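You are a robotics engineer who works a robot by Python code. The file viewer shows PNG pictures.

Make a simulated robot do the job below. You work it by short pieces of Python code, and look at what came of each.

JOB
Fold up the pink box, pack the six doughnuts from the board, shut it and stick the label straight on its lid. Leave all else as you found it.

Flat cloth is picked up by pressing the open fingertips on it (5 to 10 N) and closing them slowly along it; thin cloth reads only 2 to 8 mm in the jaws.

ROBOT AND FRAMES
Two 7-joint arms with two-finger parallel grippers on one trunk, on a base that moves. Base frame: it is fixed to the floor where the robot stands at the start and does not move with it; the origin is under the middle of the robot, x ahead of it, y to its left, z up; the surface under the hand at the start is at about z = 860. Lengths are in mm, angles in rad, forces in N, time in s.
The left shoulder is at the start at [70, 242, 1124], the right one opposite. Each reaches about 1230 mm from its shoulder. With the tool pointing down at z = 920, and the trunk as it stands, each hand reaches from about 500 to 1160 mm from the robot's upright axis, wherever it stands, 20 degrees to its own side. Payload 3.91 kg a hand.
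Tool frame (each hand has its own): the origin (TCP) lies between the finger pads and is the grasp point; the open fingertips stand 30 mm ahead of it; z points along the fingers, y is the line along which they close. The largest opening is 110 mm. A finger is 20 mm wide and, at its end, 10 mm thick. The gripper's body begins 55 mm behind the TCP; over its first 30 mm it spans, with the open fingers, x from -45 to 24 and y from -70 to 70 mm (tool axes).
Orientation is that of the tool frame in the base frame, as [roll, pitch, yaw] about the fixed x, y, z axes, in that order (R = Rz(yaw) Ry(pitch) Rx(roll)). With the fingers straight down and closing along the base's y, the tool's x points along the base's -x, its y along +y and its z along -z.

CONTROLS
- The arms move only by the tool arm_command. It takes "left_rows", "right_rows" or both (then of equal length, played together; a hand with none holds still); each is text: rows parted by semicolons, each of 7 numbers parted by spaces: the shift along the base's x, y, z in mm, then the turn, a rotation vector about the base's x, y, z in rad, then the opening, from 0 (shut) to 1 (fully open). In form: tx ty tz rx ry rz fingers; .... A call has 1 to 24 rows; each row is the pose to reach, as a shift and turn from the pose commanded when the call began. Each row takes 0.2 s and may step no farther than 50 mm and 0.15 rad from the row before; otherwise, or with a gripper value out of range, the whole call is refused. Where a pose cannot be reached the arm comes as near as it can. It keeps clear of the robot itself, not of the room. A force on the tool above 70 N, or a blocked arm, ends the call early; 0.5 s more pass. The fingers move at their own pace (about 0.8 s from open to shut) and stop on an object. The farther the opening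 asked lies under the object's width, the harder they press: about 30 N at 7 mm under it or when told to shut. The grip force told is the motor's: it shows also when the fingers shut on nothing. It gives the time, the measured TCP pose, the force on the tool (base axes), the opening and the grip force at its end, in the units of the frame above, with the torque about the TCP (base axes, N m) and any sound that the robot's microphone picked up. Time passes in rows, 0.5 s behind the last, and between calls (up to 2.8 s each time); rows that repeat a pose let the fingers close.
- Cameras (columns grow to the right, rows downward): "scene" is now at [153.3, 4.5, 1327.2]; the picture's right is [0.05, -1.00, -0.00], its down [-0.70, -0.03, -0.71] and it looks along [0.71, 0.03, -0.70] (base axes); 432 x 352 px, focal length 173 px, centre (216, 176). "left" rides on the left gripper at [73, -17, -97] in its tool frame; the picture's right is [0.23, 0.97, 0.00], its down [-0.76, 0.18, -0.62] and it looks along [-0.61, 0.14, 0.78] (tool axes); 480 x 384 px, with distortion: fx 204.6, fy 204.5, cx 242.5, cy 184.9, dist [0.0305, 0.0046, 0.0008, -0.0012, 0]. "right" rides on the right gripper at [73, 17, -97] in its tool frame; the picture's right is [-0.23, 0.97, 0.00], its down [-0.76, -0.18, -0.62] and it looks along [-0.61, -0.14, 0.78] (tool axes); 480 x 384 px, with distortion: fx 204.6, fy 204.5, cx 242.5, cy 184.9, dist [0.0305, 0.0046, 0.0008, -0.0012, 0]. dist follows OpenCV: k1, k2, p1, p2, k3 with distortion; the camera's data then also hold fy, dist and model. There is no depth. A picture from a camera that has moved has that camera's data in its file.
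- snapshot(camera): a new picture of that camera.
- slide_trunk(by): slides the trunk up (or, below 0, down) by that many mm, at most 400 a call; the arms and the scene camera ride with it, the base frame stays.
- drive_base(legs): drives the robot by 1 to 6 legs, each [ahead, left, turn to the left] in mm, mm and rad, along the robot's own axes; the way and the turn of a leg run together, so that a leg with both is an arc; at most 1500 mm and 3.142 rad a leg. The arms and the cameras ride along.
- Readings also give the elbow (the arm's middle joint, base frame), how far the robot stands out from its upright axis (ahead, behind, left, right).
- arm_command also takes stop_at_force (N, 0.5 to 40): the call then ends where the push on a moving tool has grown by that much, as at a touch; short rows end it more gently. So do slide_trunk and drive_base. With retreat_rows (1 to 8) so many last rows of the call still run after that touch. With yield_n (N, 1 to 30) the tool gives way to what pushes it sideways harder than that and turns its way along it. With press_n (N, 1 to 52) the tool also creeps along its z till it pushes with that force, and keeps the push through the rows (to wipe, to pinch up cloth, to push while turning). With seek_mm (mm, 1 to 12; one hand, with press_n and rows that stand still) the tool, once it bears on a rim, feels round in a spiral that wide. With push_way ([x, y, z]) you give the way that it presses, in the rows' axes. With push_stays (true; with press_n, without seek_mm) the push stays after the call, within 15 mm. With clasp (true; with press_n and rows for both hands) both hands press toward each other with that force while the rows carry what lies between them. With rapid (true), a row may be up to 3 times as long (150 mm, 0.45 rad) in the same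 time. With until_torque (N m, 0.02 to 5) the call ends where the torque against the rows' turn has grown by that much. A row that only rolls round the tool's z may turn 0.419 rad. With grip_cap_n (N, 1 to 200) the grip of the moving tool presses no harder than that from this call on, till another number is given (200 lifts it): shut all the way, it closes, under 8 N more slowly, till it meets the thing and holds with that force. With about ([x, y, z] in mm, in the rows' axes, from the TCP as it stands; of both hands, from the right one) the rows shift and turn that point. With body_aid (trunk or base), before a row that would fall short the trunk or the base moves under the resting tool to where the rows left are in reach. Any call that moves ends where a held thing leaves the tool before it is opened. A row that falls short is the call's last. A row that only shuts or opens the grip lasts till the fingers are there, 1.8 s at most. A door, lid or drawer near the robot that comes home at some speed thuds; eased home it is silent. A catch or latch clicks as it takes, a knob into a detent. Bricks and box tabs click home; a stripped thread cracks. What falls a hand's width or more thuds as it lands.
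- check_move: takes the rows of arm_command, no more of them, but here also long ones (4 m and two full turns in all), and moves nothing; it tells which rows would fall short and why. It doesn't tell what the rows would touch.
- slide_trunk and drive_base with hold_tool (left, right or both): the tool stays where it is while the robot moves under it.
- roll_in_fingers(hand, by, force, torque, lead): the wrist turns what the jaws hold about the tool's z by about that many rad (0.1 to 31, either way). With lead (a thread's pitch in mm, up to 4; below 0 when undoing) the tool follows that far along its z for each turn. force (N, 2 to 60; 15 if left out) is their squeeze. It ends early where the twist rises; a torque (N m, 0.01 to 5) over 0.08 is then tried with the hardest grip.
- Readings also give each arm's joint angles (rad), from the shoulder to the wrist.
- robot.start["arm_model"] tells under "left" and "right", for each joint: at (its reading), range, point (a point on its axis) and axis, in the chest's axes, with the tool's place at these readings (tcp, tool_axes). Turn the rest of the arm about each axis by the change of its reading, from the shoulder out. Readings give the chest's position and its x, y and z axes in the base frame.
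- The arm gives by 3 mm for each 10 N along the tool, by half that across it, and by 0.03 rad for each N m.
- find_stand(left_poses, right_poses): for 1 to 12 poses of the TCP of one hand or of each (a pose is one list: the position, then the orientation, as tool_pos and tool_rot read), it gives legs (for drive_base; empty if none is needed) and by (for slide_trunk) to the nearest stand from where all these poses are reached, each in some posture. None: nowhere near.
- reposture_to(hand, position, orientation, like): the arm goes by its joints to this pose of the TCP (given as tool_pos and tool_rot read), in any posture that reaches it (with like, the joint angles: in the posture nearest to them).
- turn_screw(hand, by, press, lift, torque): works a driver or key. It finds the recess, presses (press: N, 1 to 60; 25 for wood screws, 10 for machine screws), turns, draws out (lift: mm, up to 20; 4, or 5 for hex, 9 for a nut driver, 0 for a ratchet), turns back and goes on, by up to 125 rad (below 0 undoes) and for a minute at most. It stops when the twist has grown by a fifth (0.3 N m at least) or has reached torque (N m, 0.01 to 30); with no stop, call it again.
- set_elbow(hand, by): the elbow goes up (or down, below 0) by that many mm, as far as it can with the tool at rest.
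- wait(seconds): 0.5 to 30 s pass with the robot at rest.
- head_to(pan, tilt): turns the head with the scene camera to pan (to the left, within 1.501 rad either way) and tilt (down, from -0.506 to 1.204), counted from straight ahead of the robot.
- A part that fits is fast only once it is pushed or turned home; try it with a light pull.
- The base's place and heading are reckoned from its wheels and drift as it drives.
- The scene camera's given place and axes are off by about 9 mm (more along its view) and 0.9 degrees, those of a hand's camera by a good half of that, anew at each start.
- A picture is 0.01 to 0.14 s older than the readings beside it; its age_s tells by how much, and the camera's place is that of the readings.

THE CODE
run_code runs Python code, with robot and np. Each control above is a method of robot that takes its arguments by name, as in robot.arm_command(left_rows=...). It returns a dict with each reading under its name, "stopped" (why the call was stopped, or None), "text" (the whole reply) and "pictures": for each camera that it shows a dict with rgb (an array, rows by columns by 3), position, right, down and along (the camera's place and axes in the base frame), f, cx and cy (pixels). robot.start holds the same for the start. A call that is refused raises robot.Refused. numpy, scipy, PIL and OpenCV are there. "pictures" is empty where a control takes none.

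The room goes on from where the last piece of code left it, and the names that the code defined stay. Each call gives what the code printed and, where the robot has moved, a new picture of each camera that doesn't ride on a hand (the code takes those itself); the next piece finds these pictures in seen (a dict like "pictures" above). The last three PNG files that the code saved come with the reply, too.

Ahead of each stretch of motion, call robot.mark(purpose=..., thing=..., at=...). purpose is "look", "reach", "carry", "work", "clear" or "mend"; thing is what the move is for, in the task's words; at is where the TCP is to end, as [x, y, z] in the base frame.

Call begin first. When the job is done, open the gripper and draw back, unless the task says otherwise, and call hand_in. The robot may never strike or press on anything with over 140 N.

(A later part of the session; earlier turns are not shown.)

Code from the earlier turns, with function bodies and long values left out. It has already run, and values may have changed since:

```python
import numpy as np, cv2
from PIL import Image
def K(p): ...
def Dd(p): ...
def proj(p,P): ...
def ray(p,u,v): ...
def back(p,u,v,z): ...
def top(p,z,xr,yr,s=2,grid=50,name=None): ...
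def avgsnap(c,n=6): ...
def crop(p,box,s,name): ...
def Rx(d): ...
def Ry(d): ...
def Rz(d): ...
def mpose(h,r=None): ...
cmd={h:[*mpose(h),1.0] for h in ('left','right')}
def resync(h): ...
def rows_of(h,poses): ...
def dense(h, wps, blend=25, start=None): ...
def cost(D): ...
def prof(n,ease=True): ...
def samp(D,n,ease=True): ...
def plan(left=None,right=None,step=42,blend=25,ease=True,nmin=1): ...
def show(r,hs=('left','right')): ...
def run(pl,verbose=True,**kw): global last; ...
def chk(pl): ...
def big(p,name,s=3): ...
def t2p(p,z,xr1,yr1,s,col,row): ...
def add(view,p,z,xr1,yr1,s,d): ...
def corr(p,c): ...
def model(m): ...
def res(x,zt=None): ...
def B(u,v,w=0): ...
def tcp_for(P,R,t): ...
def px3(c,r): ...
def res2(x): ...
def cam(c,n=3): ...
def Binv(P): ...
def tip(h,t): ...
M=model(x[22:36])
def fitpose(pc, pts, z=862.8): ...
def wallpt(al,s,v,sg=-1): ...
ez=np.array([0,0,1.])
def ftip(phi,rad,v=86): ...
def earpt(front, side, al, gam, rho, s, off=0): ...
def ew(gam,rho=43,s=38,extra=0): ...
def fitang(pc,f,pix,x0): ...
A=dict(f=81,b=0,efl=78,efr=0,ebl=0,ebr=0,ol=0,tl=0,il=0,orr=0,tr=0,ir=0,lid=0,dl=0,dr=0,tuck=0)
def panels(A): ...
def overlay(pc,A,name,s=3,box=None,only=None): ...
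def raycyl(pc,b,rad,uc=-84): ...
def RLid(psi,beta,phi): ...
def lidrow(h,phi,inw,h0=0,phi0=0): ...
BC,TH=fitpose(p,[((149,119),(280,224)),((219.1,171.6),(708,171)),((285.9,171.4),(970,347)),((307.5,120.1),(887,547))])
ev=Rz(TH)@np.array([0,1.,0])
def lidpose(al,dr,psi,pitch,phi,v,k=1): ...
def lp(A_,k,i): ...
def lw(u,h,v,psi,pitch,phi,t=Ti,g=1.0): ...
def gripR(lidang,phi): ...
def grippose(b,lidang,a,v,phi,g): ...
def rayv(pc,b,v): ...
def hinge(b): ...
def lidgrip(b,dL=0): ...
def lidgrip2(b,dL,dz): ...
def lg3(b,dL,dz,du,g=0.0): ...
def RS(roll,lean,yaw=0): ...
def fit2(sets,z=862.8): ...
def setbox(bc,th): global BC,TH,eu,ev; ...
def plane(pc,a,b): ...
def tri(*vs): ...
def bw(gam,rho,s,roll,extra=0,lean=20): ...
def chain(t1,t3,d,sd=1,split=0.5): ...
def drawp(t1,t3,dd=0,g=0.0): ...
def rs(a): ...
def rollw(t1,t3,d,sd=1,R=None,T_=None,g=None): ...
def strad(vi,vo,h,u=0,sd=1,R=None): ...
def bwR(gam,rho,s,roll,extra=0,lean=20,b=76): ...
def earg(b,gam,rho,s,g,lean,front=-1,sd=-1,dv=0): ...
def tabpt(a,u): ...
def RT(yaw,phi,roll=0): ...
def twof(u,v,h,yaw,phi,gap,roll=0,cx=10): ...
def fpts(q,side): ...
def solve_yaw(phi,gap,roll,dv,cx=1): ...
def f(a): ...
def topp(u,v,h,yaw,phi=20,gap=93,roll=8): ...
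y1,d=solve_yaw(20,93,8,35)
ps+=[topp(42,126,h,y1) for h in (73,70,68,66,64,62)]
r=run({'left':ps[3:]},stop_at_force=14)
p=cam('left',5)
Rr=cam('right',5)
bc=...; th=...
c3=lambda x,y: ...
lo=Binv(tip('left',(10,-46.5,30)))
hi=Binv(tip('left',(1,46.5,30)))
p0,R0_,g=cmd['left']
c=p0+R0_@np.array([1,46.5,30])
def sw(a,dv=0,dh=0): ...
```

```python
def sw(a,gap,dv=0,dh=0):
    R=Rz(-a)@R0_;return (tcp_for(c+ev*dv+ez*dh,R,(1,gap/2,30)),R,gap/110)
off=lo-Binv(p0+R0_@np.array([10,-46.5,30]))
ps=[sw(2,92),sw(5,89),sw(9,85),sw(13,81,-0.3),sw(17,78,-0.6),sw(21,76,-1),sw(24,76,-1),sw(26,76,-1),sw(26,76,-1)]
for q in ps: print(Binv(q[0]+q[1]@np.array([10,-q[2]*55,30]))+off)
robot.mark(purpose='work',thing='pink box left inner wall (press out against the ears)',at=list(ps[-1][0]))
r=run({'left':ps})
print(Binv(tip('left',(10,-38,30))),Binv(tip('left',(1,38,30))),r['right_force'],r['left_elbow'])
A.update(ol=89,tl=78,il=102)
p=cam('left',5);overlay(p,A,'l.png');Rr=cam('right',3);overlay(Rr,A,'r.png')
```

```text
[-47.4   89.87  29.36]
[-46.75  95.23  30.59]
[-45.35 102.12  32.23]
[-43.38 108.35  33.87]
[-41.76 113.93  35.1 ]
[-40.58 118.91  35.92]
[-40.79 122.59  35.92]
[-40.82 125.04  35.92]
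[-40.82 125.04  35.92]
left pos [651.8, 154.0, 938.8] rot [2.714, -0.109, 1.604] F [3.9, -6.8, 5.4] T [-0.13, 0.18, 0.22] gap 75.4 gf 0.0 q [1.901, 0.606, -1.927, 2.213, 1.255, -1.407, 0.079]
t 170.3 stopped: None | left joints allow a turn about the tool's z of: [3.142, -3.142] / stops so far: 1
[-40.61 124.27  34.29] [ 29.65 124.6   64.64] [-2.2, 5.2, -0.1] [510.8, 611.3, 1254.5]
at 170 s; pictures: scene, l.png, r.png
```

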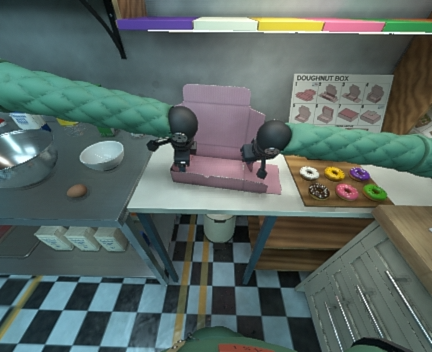

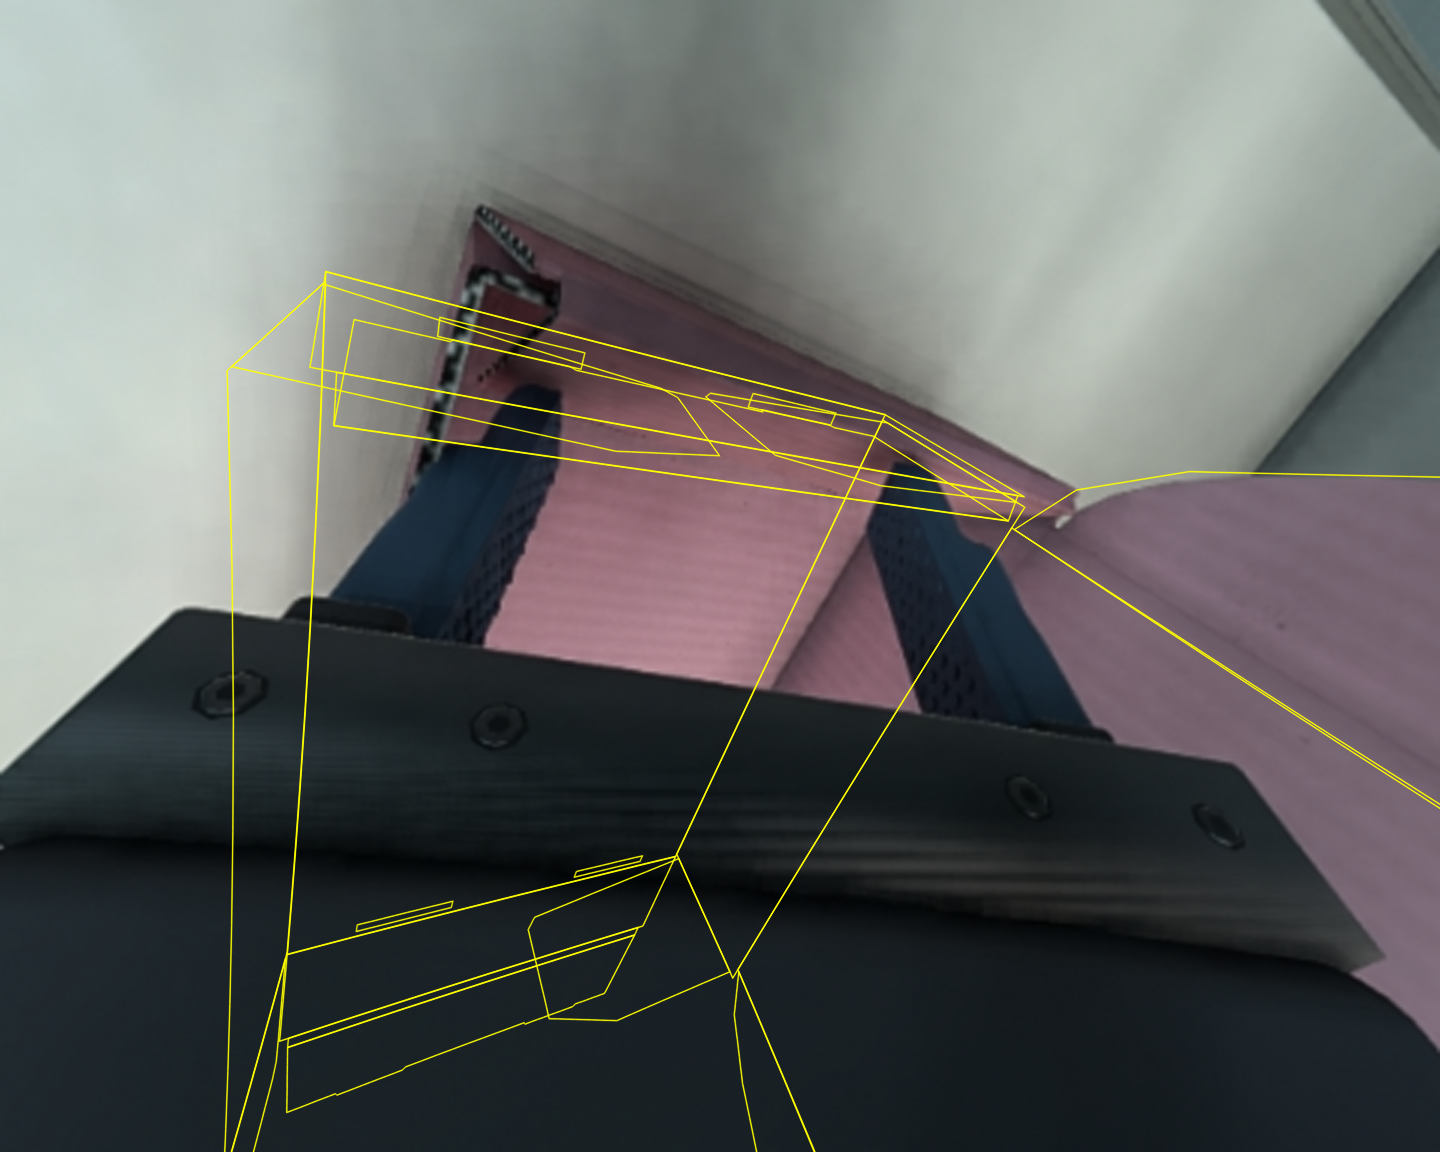

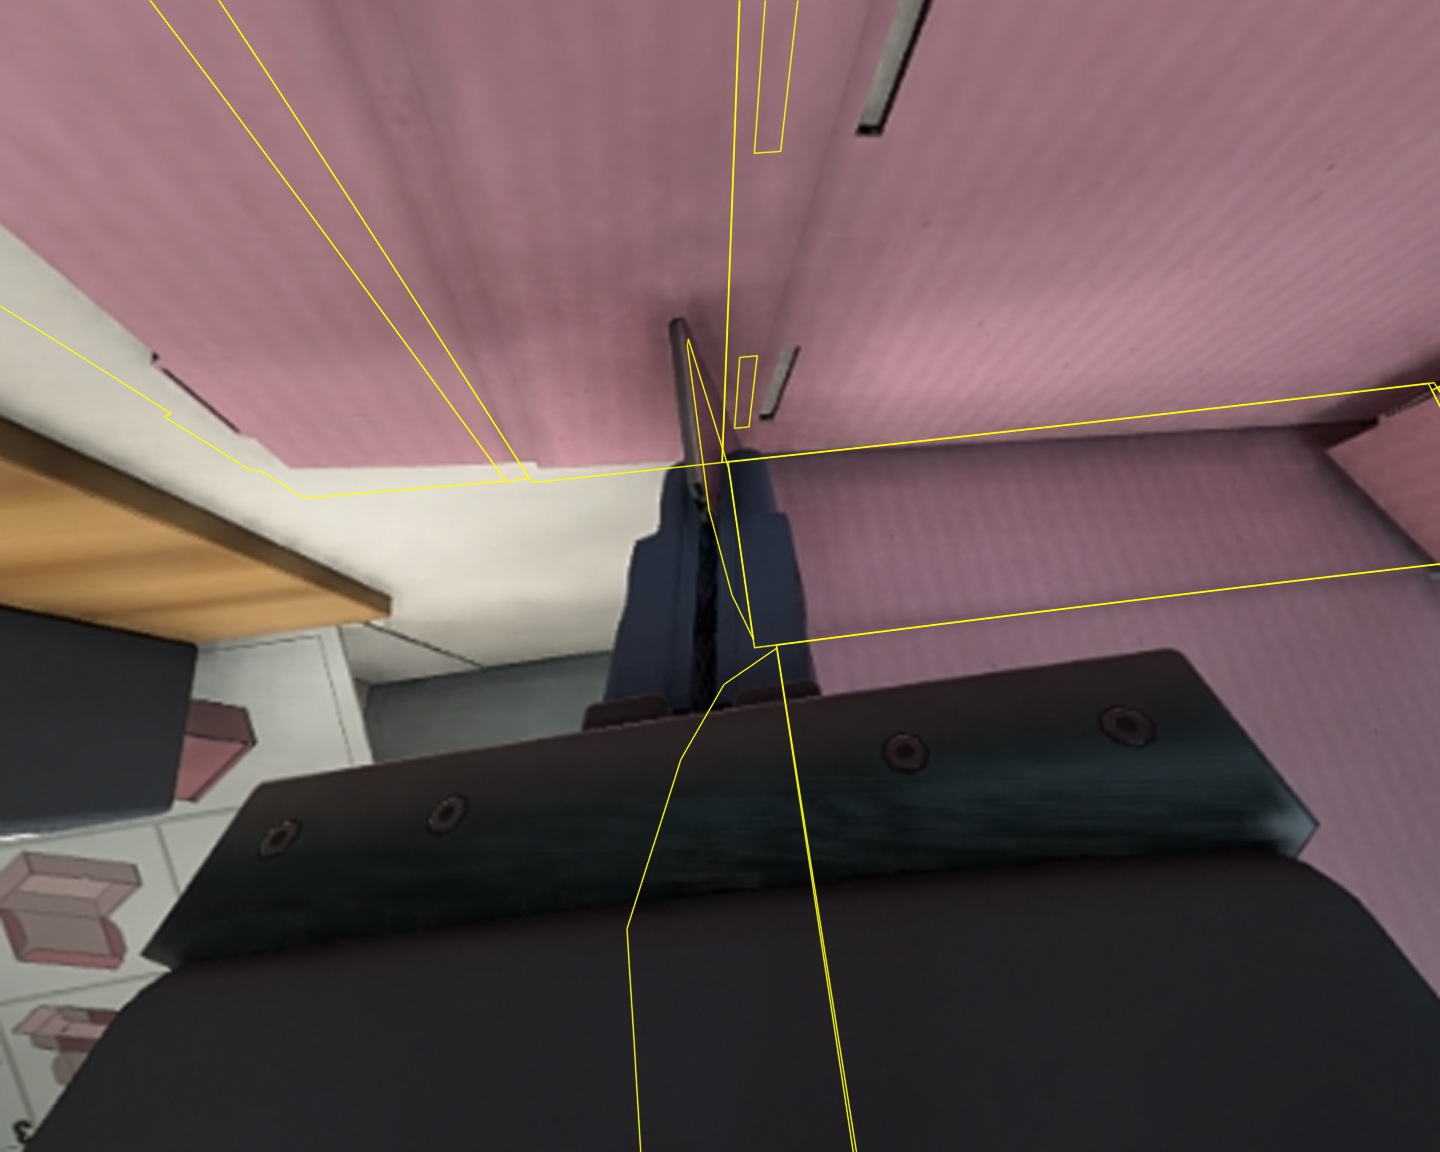

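```python
bc,th=fit2([(Rr,[(M['FRf'],(870,133)),(M['BRn'],(792,348)),(M['BRf'],(767,418)),(M['iBR'],(289,467)),((84,-192),(538,468))]),(p,[((-84,130),(480,208))])])
setbox(bc,th)
for n,b,z in [('floor back edge',(775,685),0),('floor back edge',(865,535),0),('strip inner front',(560,312),67),('strip outer front',(560,280),65),('outer bottom',(480,208),-2),('strip back',(1072,512),66)]:
    print(n,Binv(back(p,*px3(*b),862.8+z)).round(1))
print(Binv(tip('left',(10,-38,30))),Binv(tip('left',(1,38,30))),Binv(tip('right',(0,0,30))))
A.update(ol=86,tl=68,il=84,ebr=70,b=87)
overlay(p,A,'l.png');Sx=cam('scene',8);overlay(Sx,A,'s.png',7,(150,75,320,205))
print([B(*a).round(0) for a in [(-84,128,0),(84,128,0),(84,-128,0),(-84,-128,0),(79,-260,0),(-79,-260,0)]])
```

```text
fit [664.42  50.31] -14.955945664455239 res [[0.1, 0.2], [0.7, 0.1], [-1.2, 0.8], [-0.9, 1.7], [1.1, -0.6], [0.2, -2.2]]
floor back edge [85.1 -8.6  0. ]
floor back edge [84.3 75.   0. ]
strip inner front [-80.  124.2  67. ]
strip outer front [-80.8 128.2  65. ]
outer bottom [-82.9 127.8  -2. ]
strip back [ 82.5 124.4  66. ]
[-64.38 104.49  34.29] [  5.39 112.71  64.64] [  40.97 -141.42   32.19]
[array([616., 196., 863.]), array([779., 152., 863.]), array([713., -95., 863.]), array([550., -52., 863.]), array([ 674., -221.,  863.]), array([ 521., -180.,  863.])]
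at 170 s; pictures: l.png, s.png
```

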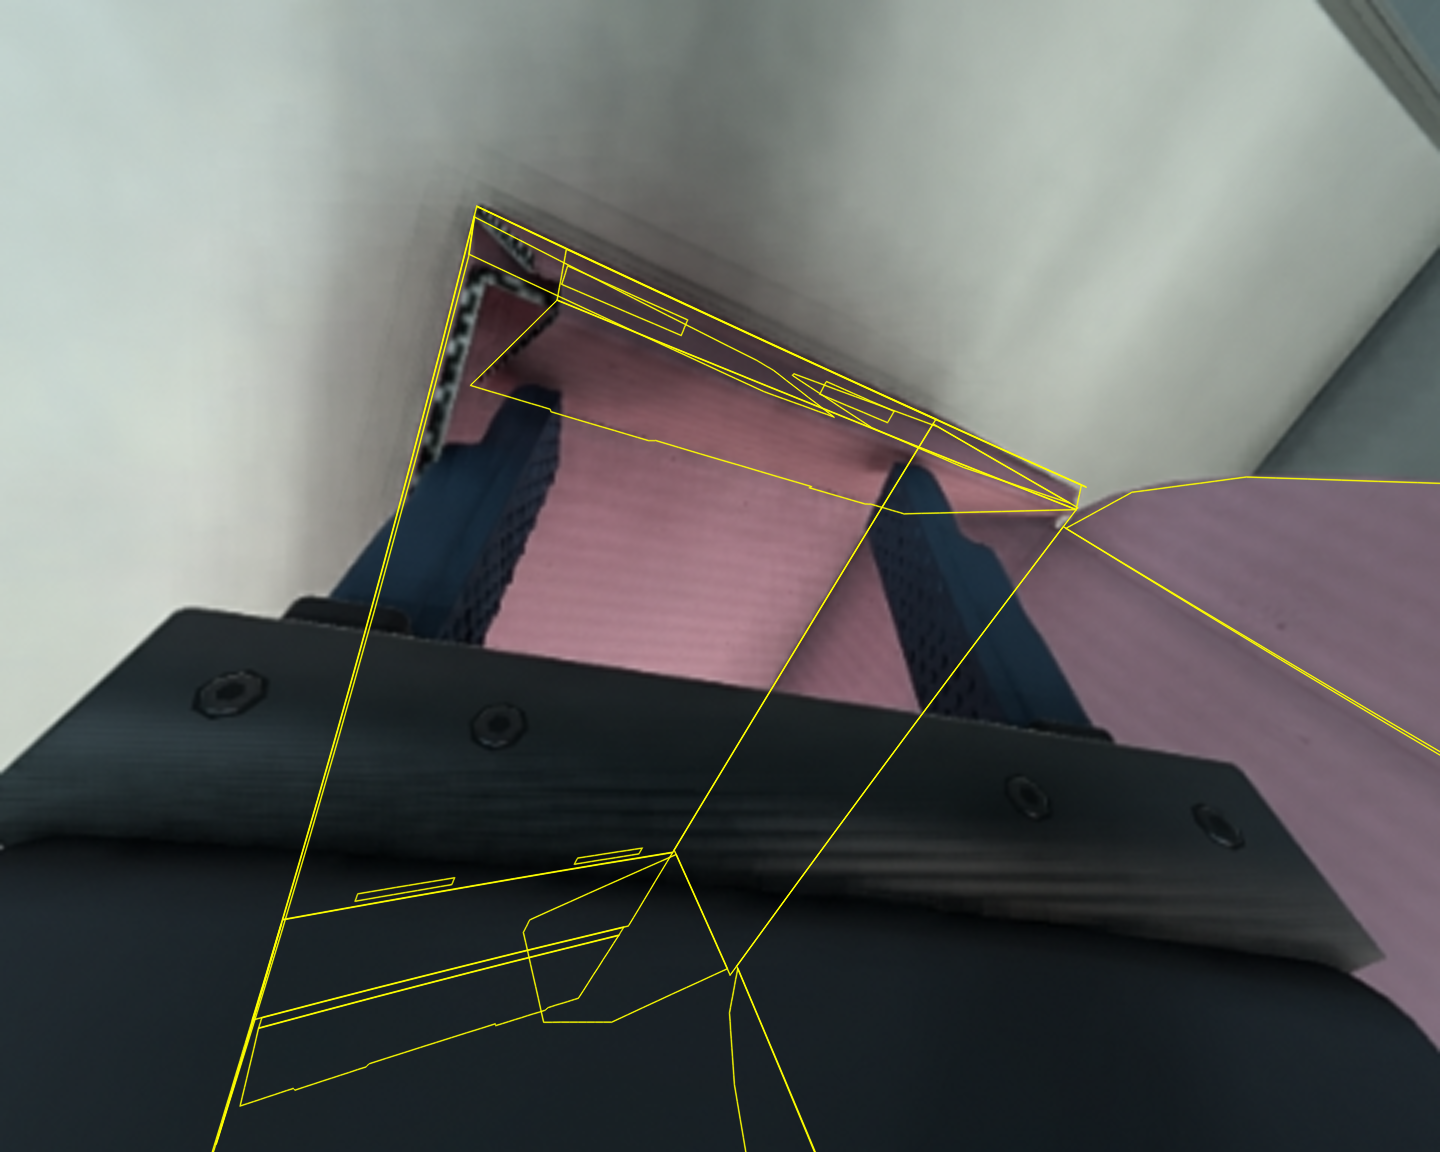

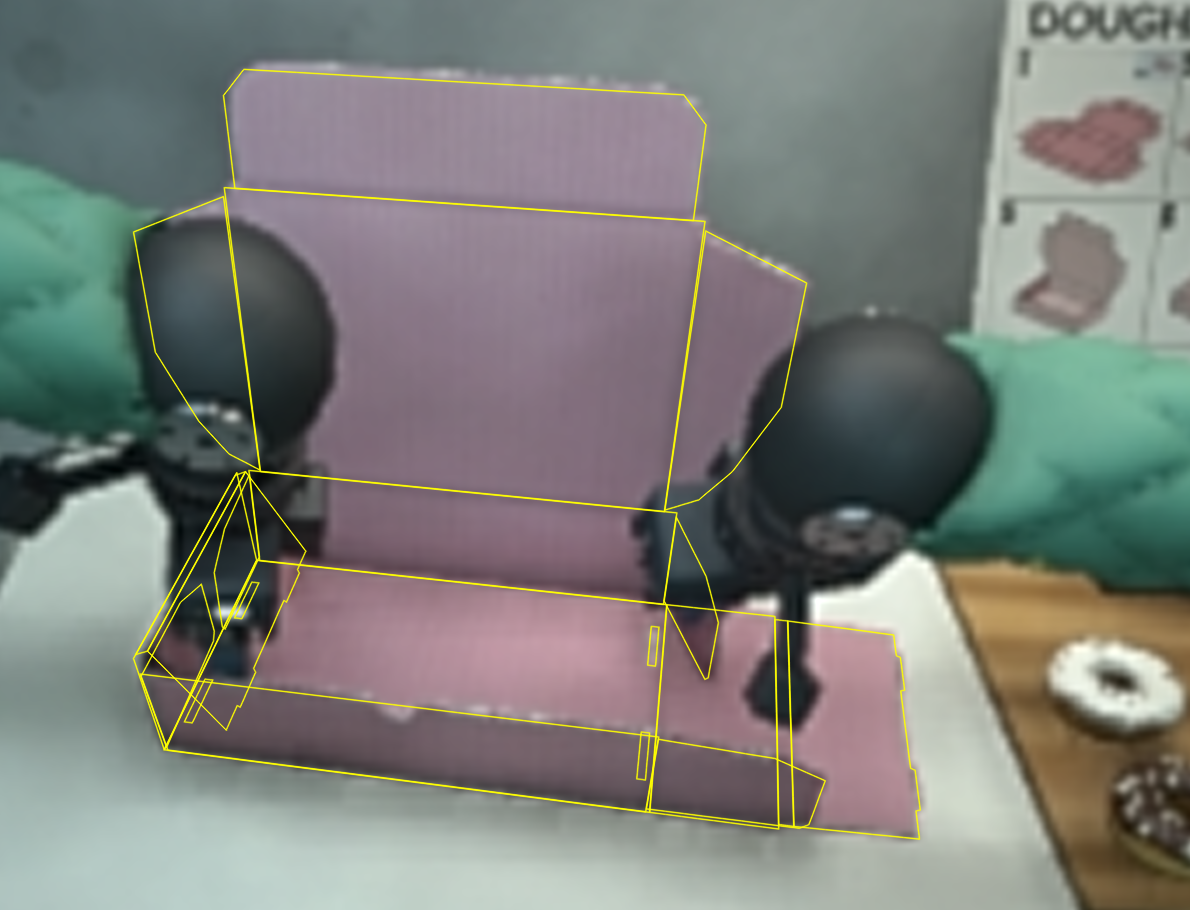

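```python
resync('left');resync('right')
yF,d=solve_yaw(20,90,8,1.5);print(yF,d)
pr0,Rr0,_=cmd['right'];cmd['right'][2]=0.02
wl=[twof(-60,96,39,74,20,78,8),twof(-50,90,43,yF-2,20,85,8),twof(-40,90,43,yF,20,90,8)]
# first: left eases off, right opens
ps=[(pr0,Rr0,0.1),(pr0+ez*2,Rr0,0.25),(pr0+ez*10,Rr0,0.32)]
pl={'left':wl,'right':ps}
robot.mark(purpose='mend',thing='pink box (hold the floor instead of the ear)',at=list(B(-20,-55,31)))
r=run(pl,verbose=False)
w=[(B(16,-141,95),RS(0,28,15),0.35),(B(2,-118,122),RS(0,16,9),0.48),(B(-18,-58,108),RS(0,3,2),0.64),(B(-20,-55,36),RS(0,0),0.64)]
pl=plan(right=w,step=38,blend=16);chk(pl)
r=run(pl);print(Binv(tip('right',(0,0,30))),r['right_elbow'],r['left_force'])
A.update(ol=85,tl=62,il=76,ebr=80,b=82)
Rr=cam('right',3);overlay(Rr,A,'r.png');p=cam('left',3);overlay(p,A,'l.png');Sx=cam('scene',8);overlay(Sx,A,'s.png',7,(150,75,320,205))
```

```text
79.98765566344336 [84.85  1.5  31.3 ]
9 rows: every row is in reach
right pos [633.7, -0.3, 899.4] rot [-3.127, 0.005, 2.866] F [-0.4, 0.3, 0.0] T [0.01, 0.0, 0.0] gap 70.1 gf 0.1 q [1.386, 0.712, -1.395, 2.121, -1.676, 1.703, -1.477]
t 174.5 stopped: None | right joints allow a turn about the tool's z of: [4.538, -1.396] / stops so far: 1
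[-16.48 -57.27   6.6 ] [499.5, -477.0, 1038.5] [0.4, 0.0, 0.2]
at 175 s; pictures: scene, r.png, l.png, s.png
```

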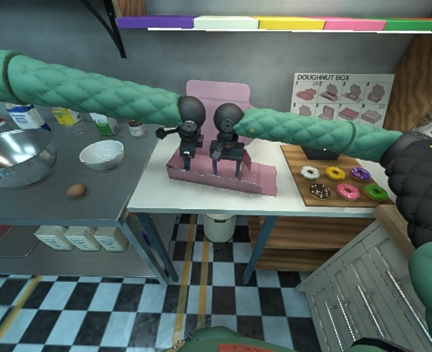

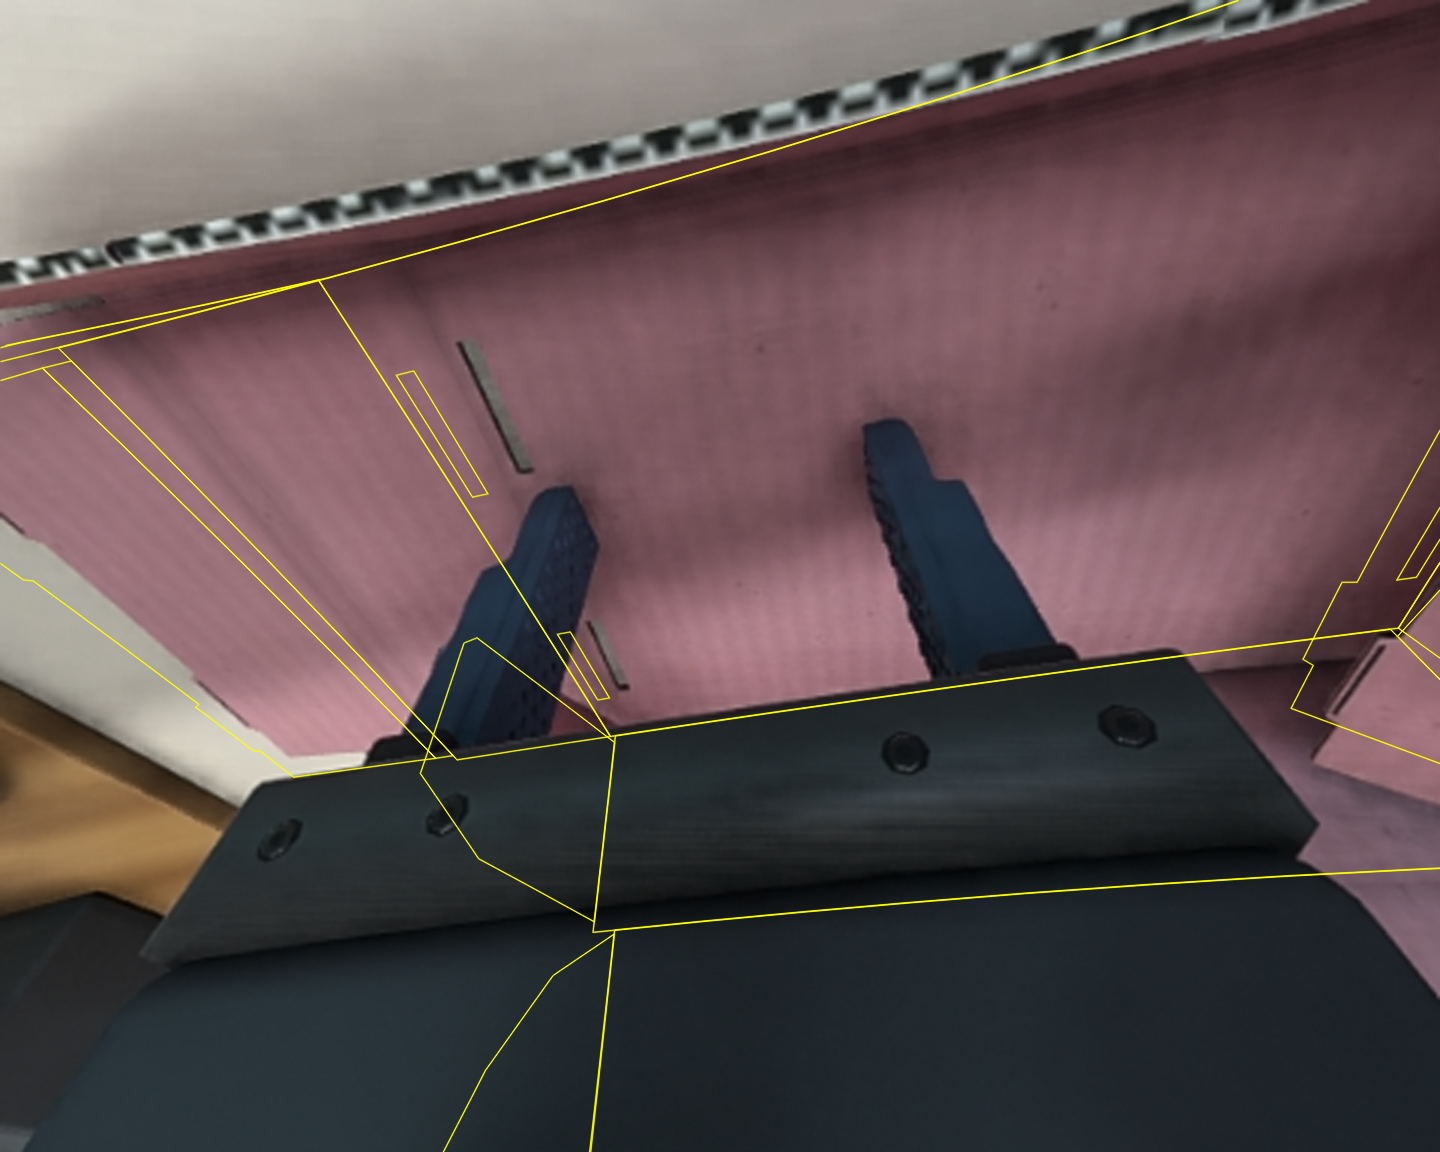

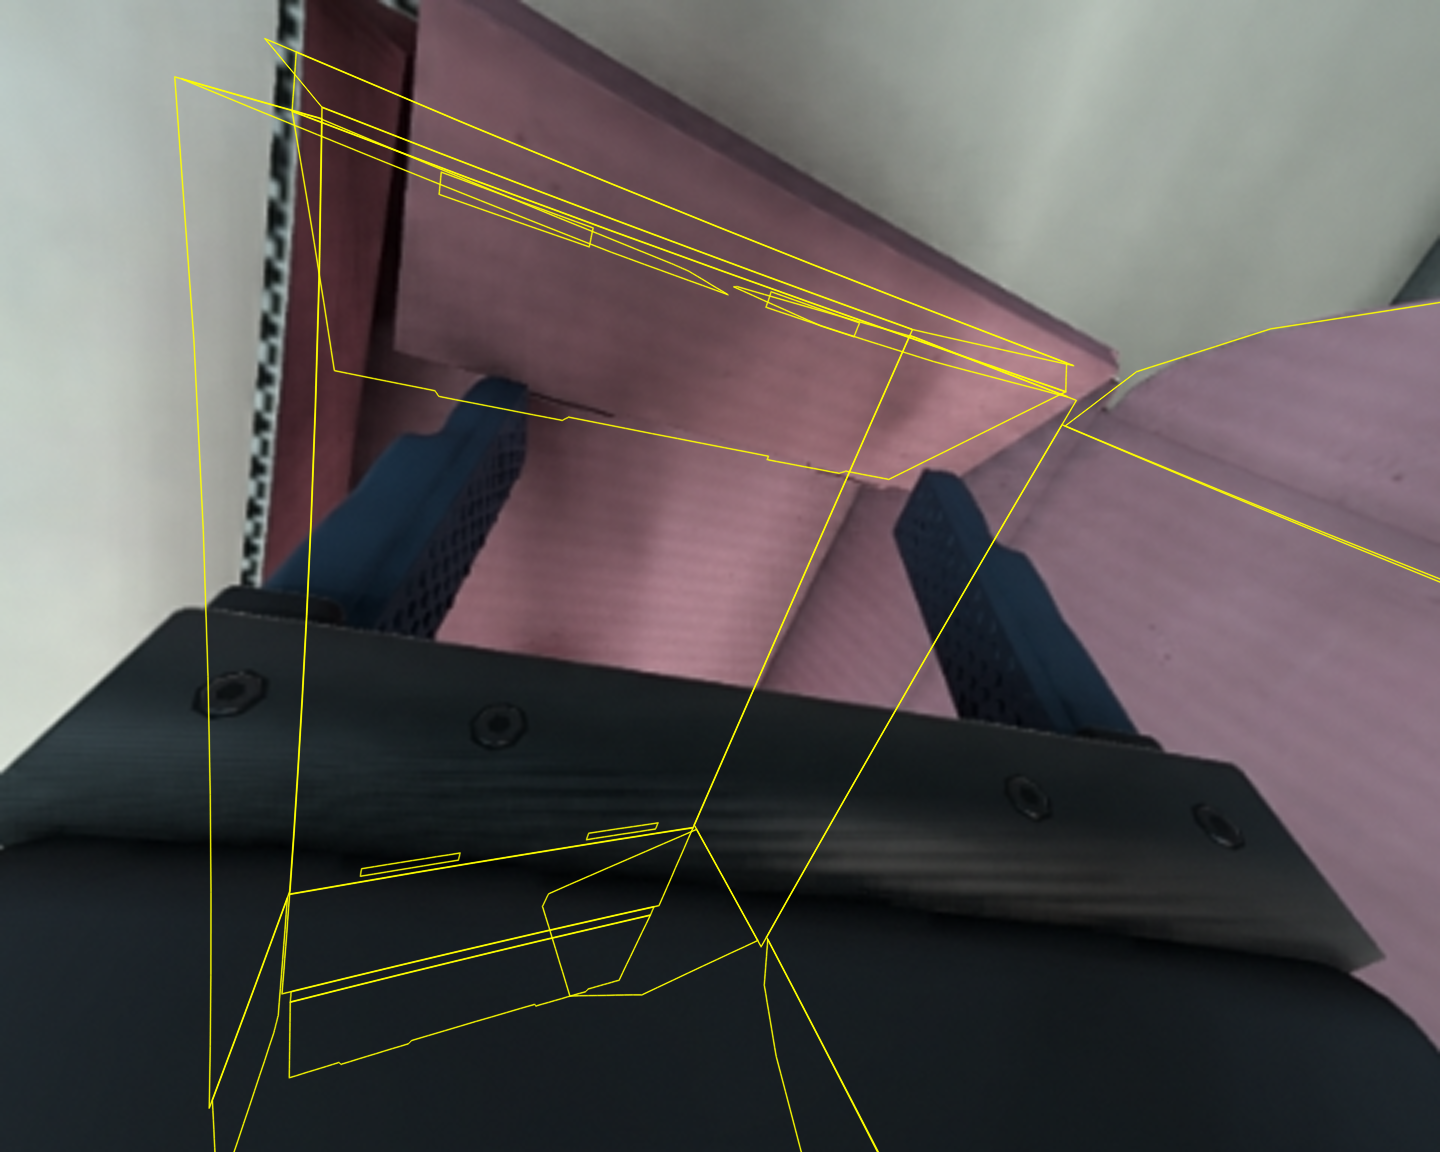

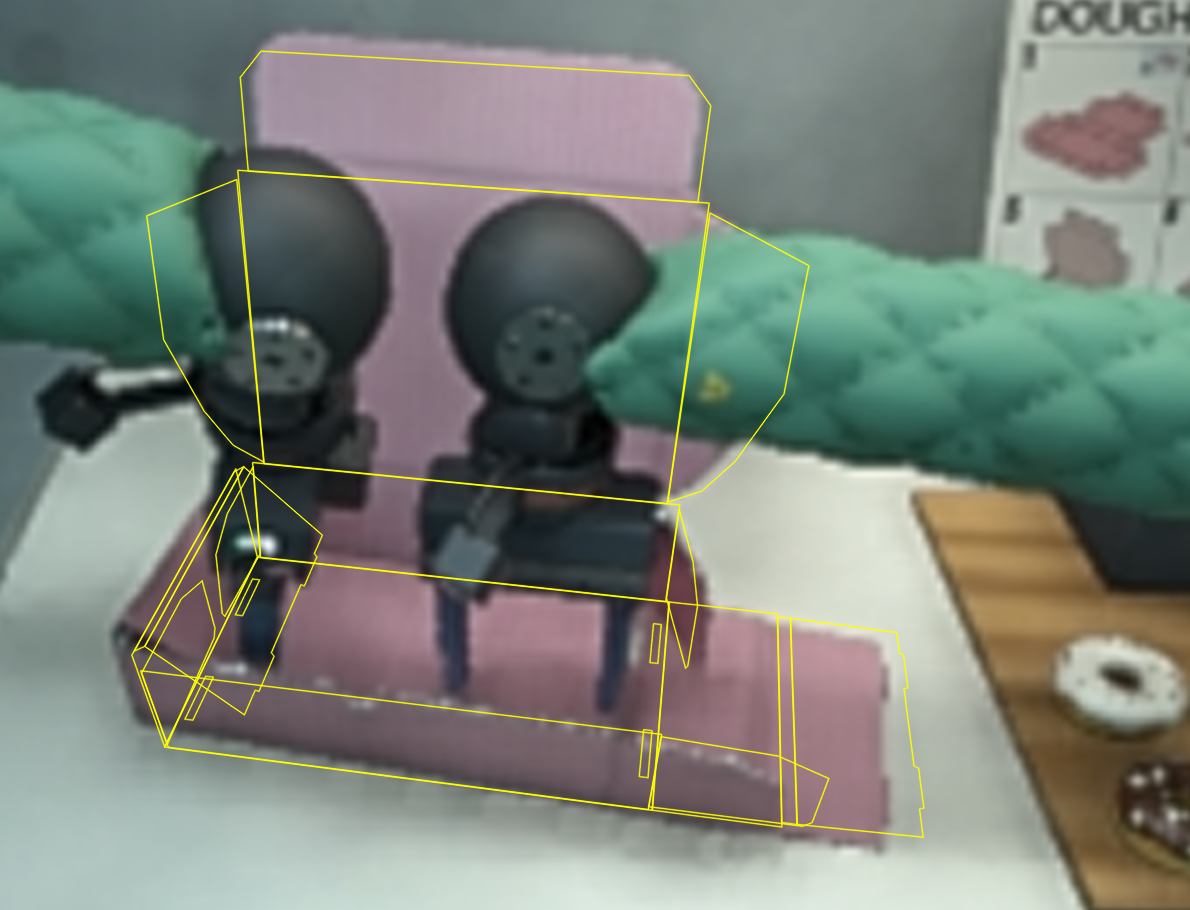

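```python
resync('right');p0,R0_,g=cmd['right'];cmd['right'][2]=0.64
Rn=RS(0,0)
robot.mark(purpose='work',thing='pink box floor (hold down)',at=list(p0-ez*6.5))
Rn=Rz(-0.0)@Rn
r=run({'right':[(p0-ez*d,Rn,0.64) for d in (3,5,5,5,5,5)]},press_n=38,push_way=[0,0,-1],push_stays=True)
print(Binv(tip('right',(0,35,30))),Binv(tip('right',(0,-35,30))),r['left_force'])
Rr=cam('right',4);Image.fromarray(cv2.resize(Rr['rgb'],None,fx=3,fy=3,interpolation=cv2.INTER_CUBIC)).save('r.png')
p=cam('left',4);Image.fromarray(cv2.resize(p['rgb'],None,fx=3,fy=3,interpolation=cv2.INTER_CUBIC)).save('l.png')
```

```text
right pos [634.2, -1.4, 893.3] rot [3.141, 0.003, 2.882] F [-5.2, -4.9, 37.3] T [-0.29, 0.22, -0.1] gap 69.9 gf 0.0 q [1.37, 0.717, -1.393, 2.115, -1.688, 1.686, -1.504]
t 176.0 stopped: None | right joints allow a turn about the tool's z of: [4.538, -1.396] / stops so far: 1
[-15.82 -22.74   0.52] [-15.71 -92.74   0.48] [-0.9, 0.7, 0.7]
at 176 s; pictures: scene, r.png, l.png
```

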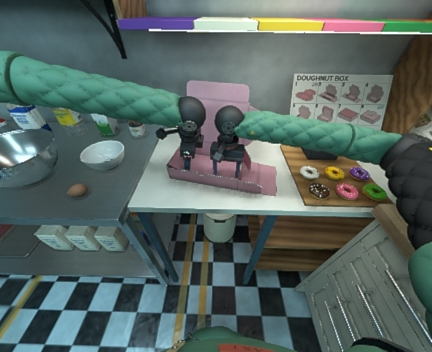

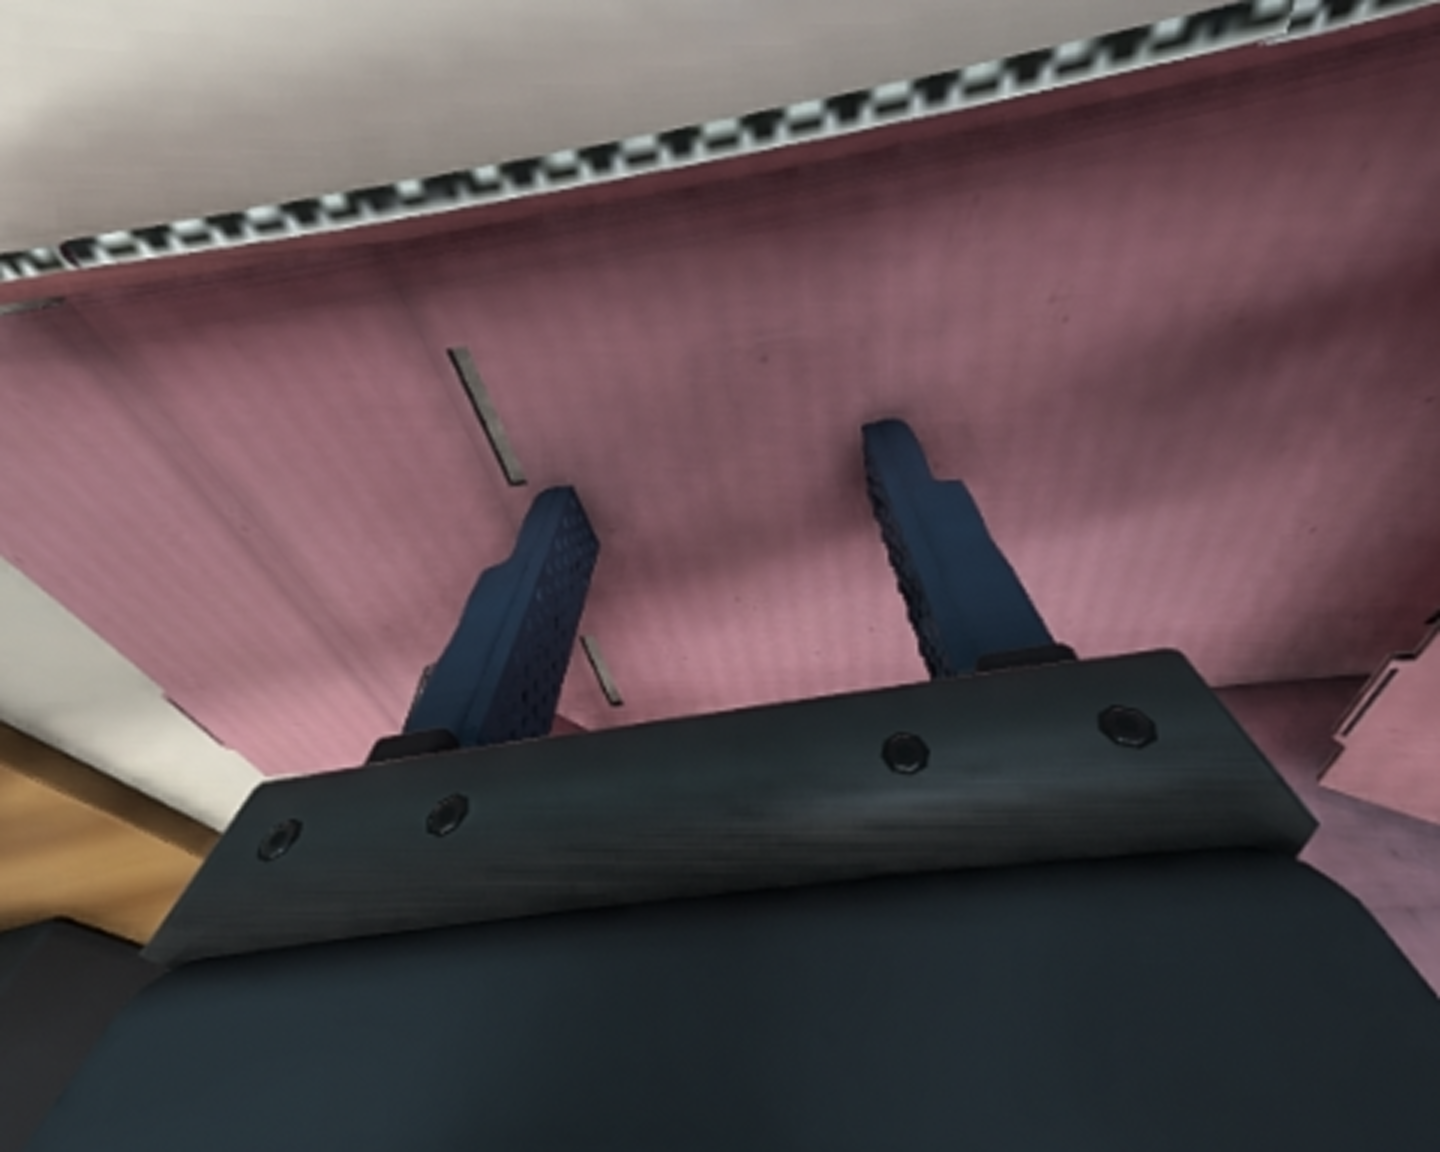

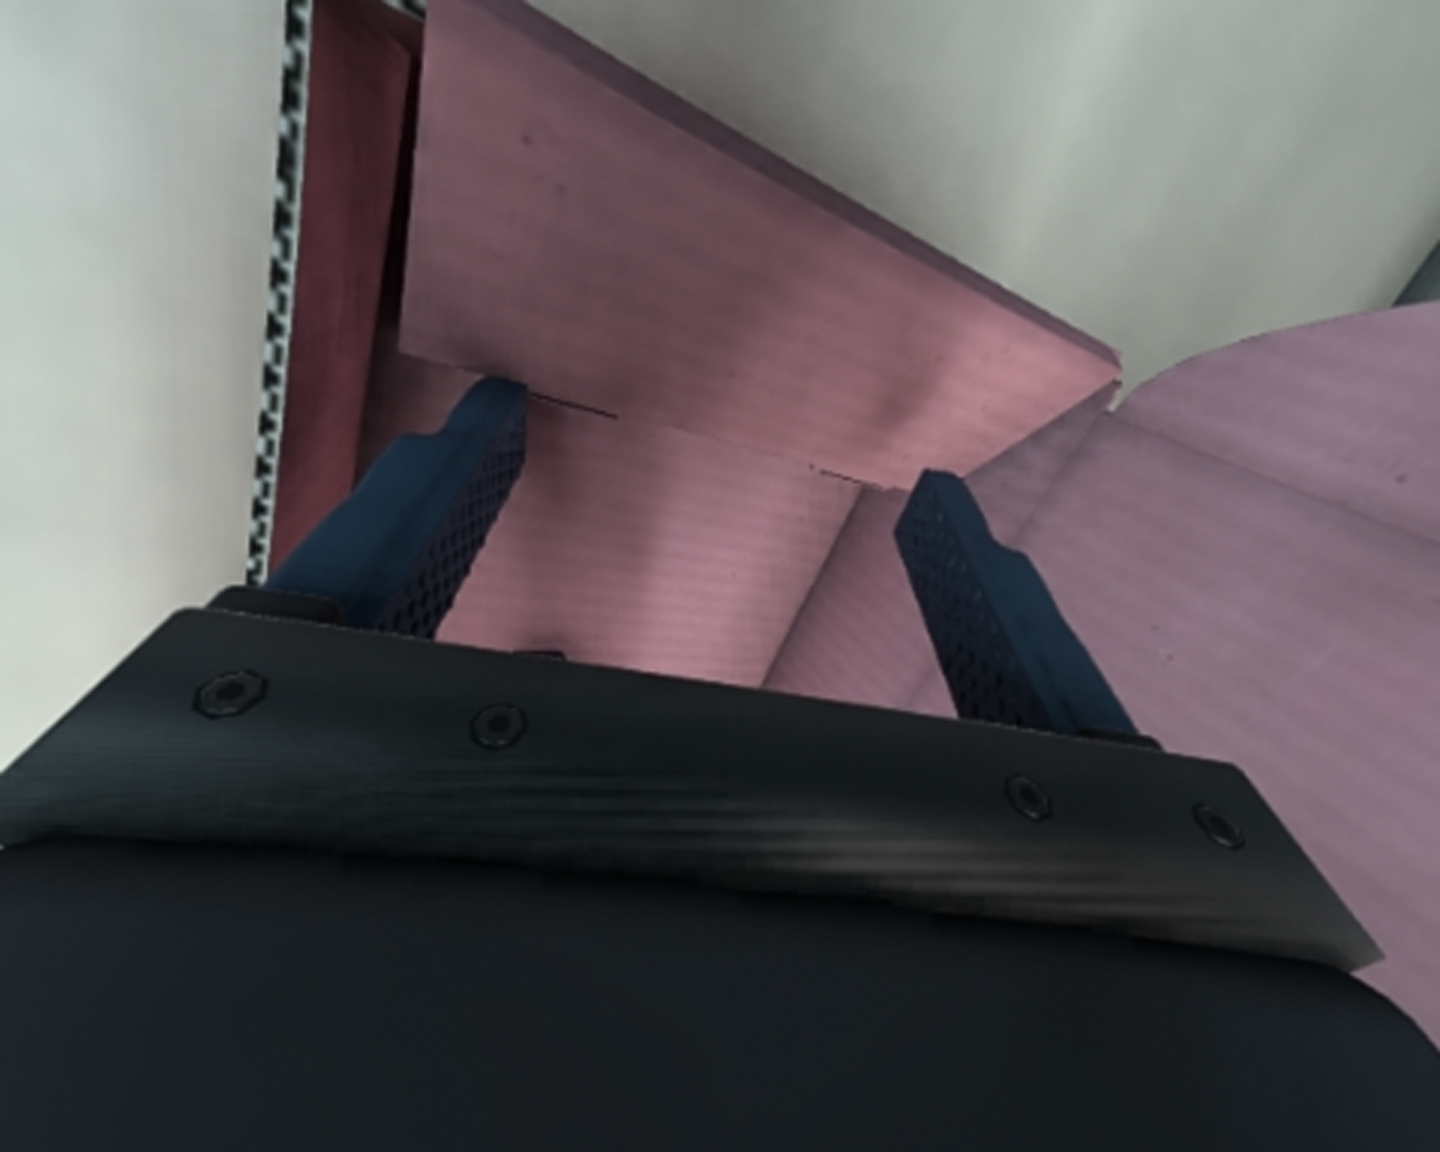

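```python
bc,th=fit2([(Rr,[(M['FRn'],(457,349)),(M['FRf'],(518,485)),(M['BRn'],(587,636)),(M['BRf'],(617,705))])])
setbox(bc,th)
print(Binv(back(Rr,*px3(1300,680),862.8)),Binv(back(Rr,*px3(1220,688),862.8)))
for n,b,z in [('floor back edge',(860,490),0),('floor back edge',(765,685),0),('floor front',(405,60),0),('floor front',(355,475),0),('strip back',(1120,372),67),('strip inner',(700,135),68),('strip outer',(700,103),66)]:
    print(n,Binv(back(p,*px3(*b),862.8+z)).round(1))
def f(a):
    q=chain(a[0],a[1],62.5,1,0.45);q[2]+=1;q1=chain(a[0],a[1],61,1,0.45);q1[2]+=1.5;q2=chain(a[0],a[1],0,1,0.45)+[0,-1,2.5]
    return [np.array([-78.7+a[2],q1[1],q1[2]]),np.array([-31+a[2],q[1],q[2]]),np.array([31+a[2],q[1],q[2]]),np.array([81+a[2],q2[1],q2[2]])]
x,e=fitang(p,f,[(400,350),(617,417),(820,470),(1120,372)],[88,210,0]);print(x,e,f(x))
print(Binv(tip('left',(10,-45,30))),Binv(tip('left',(10,-55,30))),Binv(tip('left',(1,45,30))))
A.update(ol=x[0],tl=(x[1]-x[0])*.45,il=(x[1]-x[0])*.55,ebr=81,f=82,b=80)
overlay(p,A,'l.png');overlay(Rr,A,'r.png')
```

```text
fit [672.18  63.12] -18.66749611999153 res [[0.2, 0.0], [-0.1, -0.1], [0.3, 0.0], [-0.4, 0.1]]
[84.49 97.38  0.  ] [85.1  74.57  0.  ]
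floor back edge [83.3 58.8  0. ]
floor back edge [ 86.3 -40.7   0. ]
floor front [-82.6 121.7   0. ]
floor front [-81.2  27.7   0. ]
strip back [ 82.7 126.4  67. ]
strip inner [-43.  126.7  68. ]
strip outer [-43.8 130.7  66. ]
[ 86.19 210.56   0.95] 2.1749720445226615 [array([-77.75,  73.81,  37.94]), array([-30.05,  72.52,  36.68]), array([31.95, 72.52, 36.68]), array([ 81.95, 125.34,  69.96])]
[-52.22  74.09  39.13] [-61.41  72.43  35.55] [32.57 80.31 70.01]
at 176 s; pictures: l.png, r.png
```

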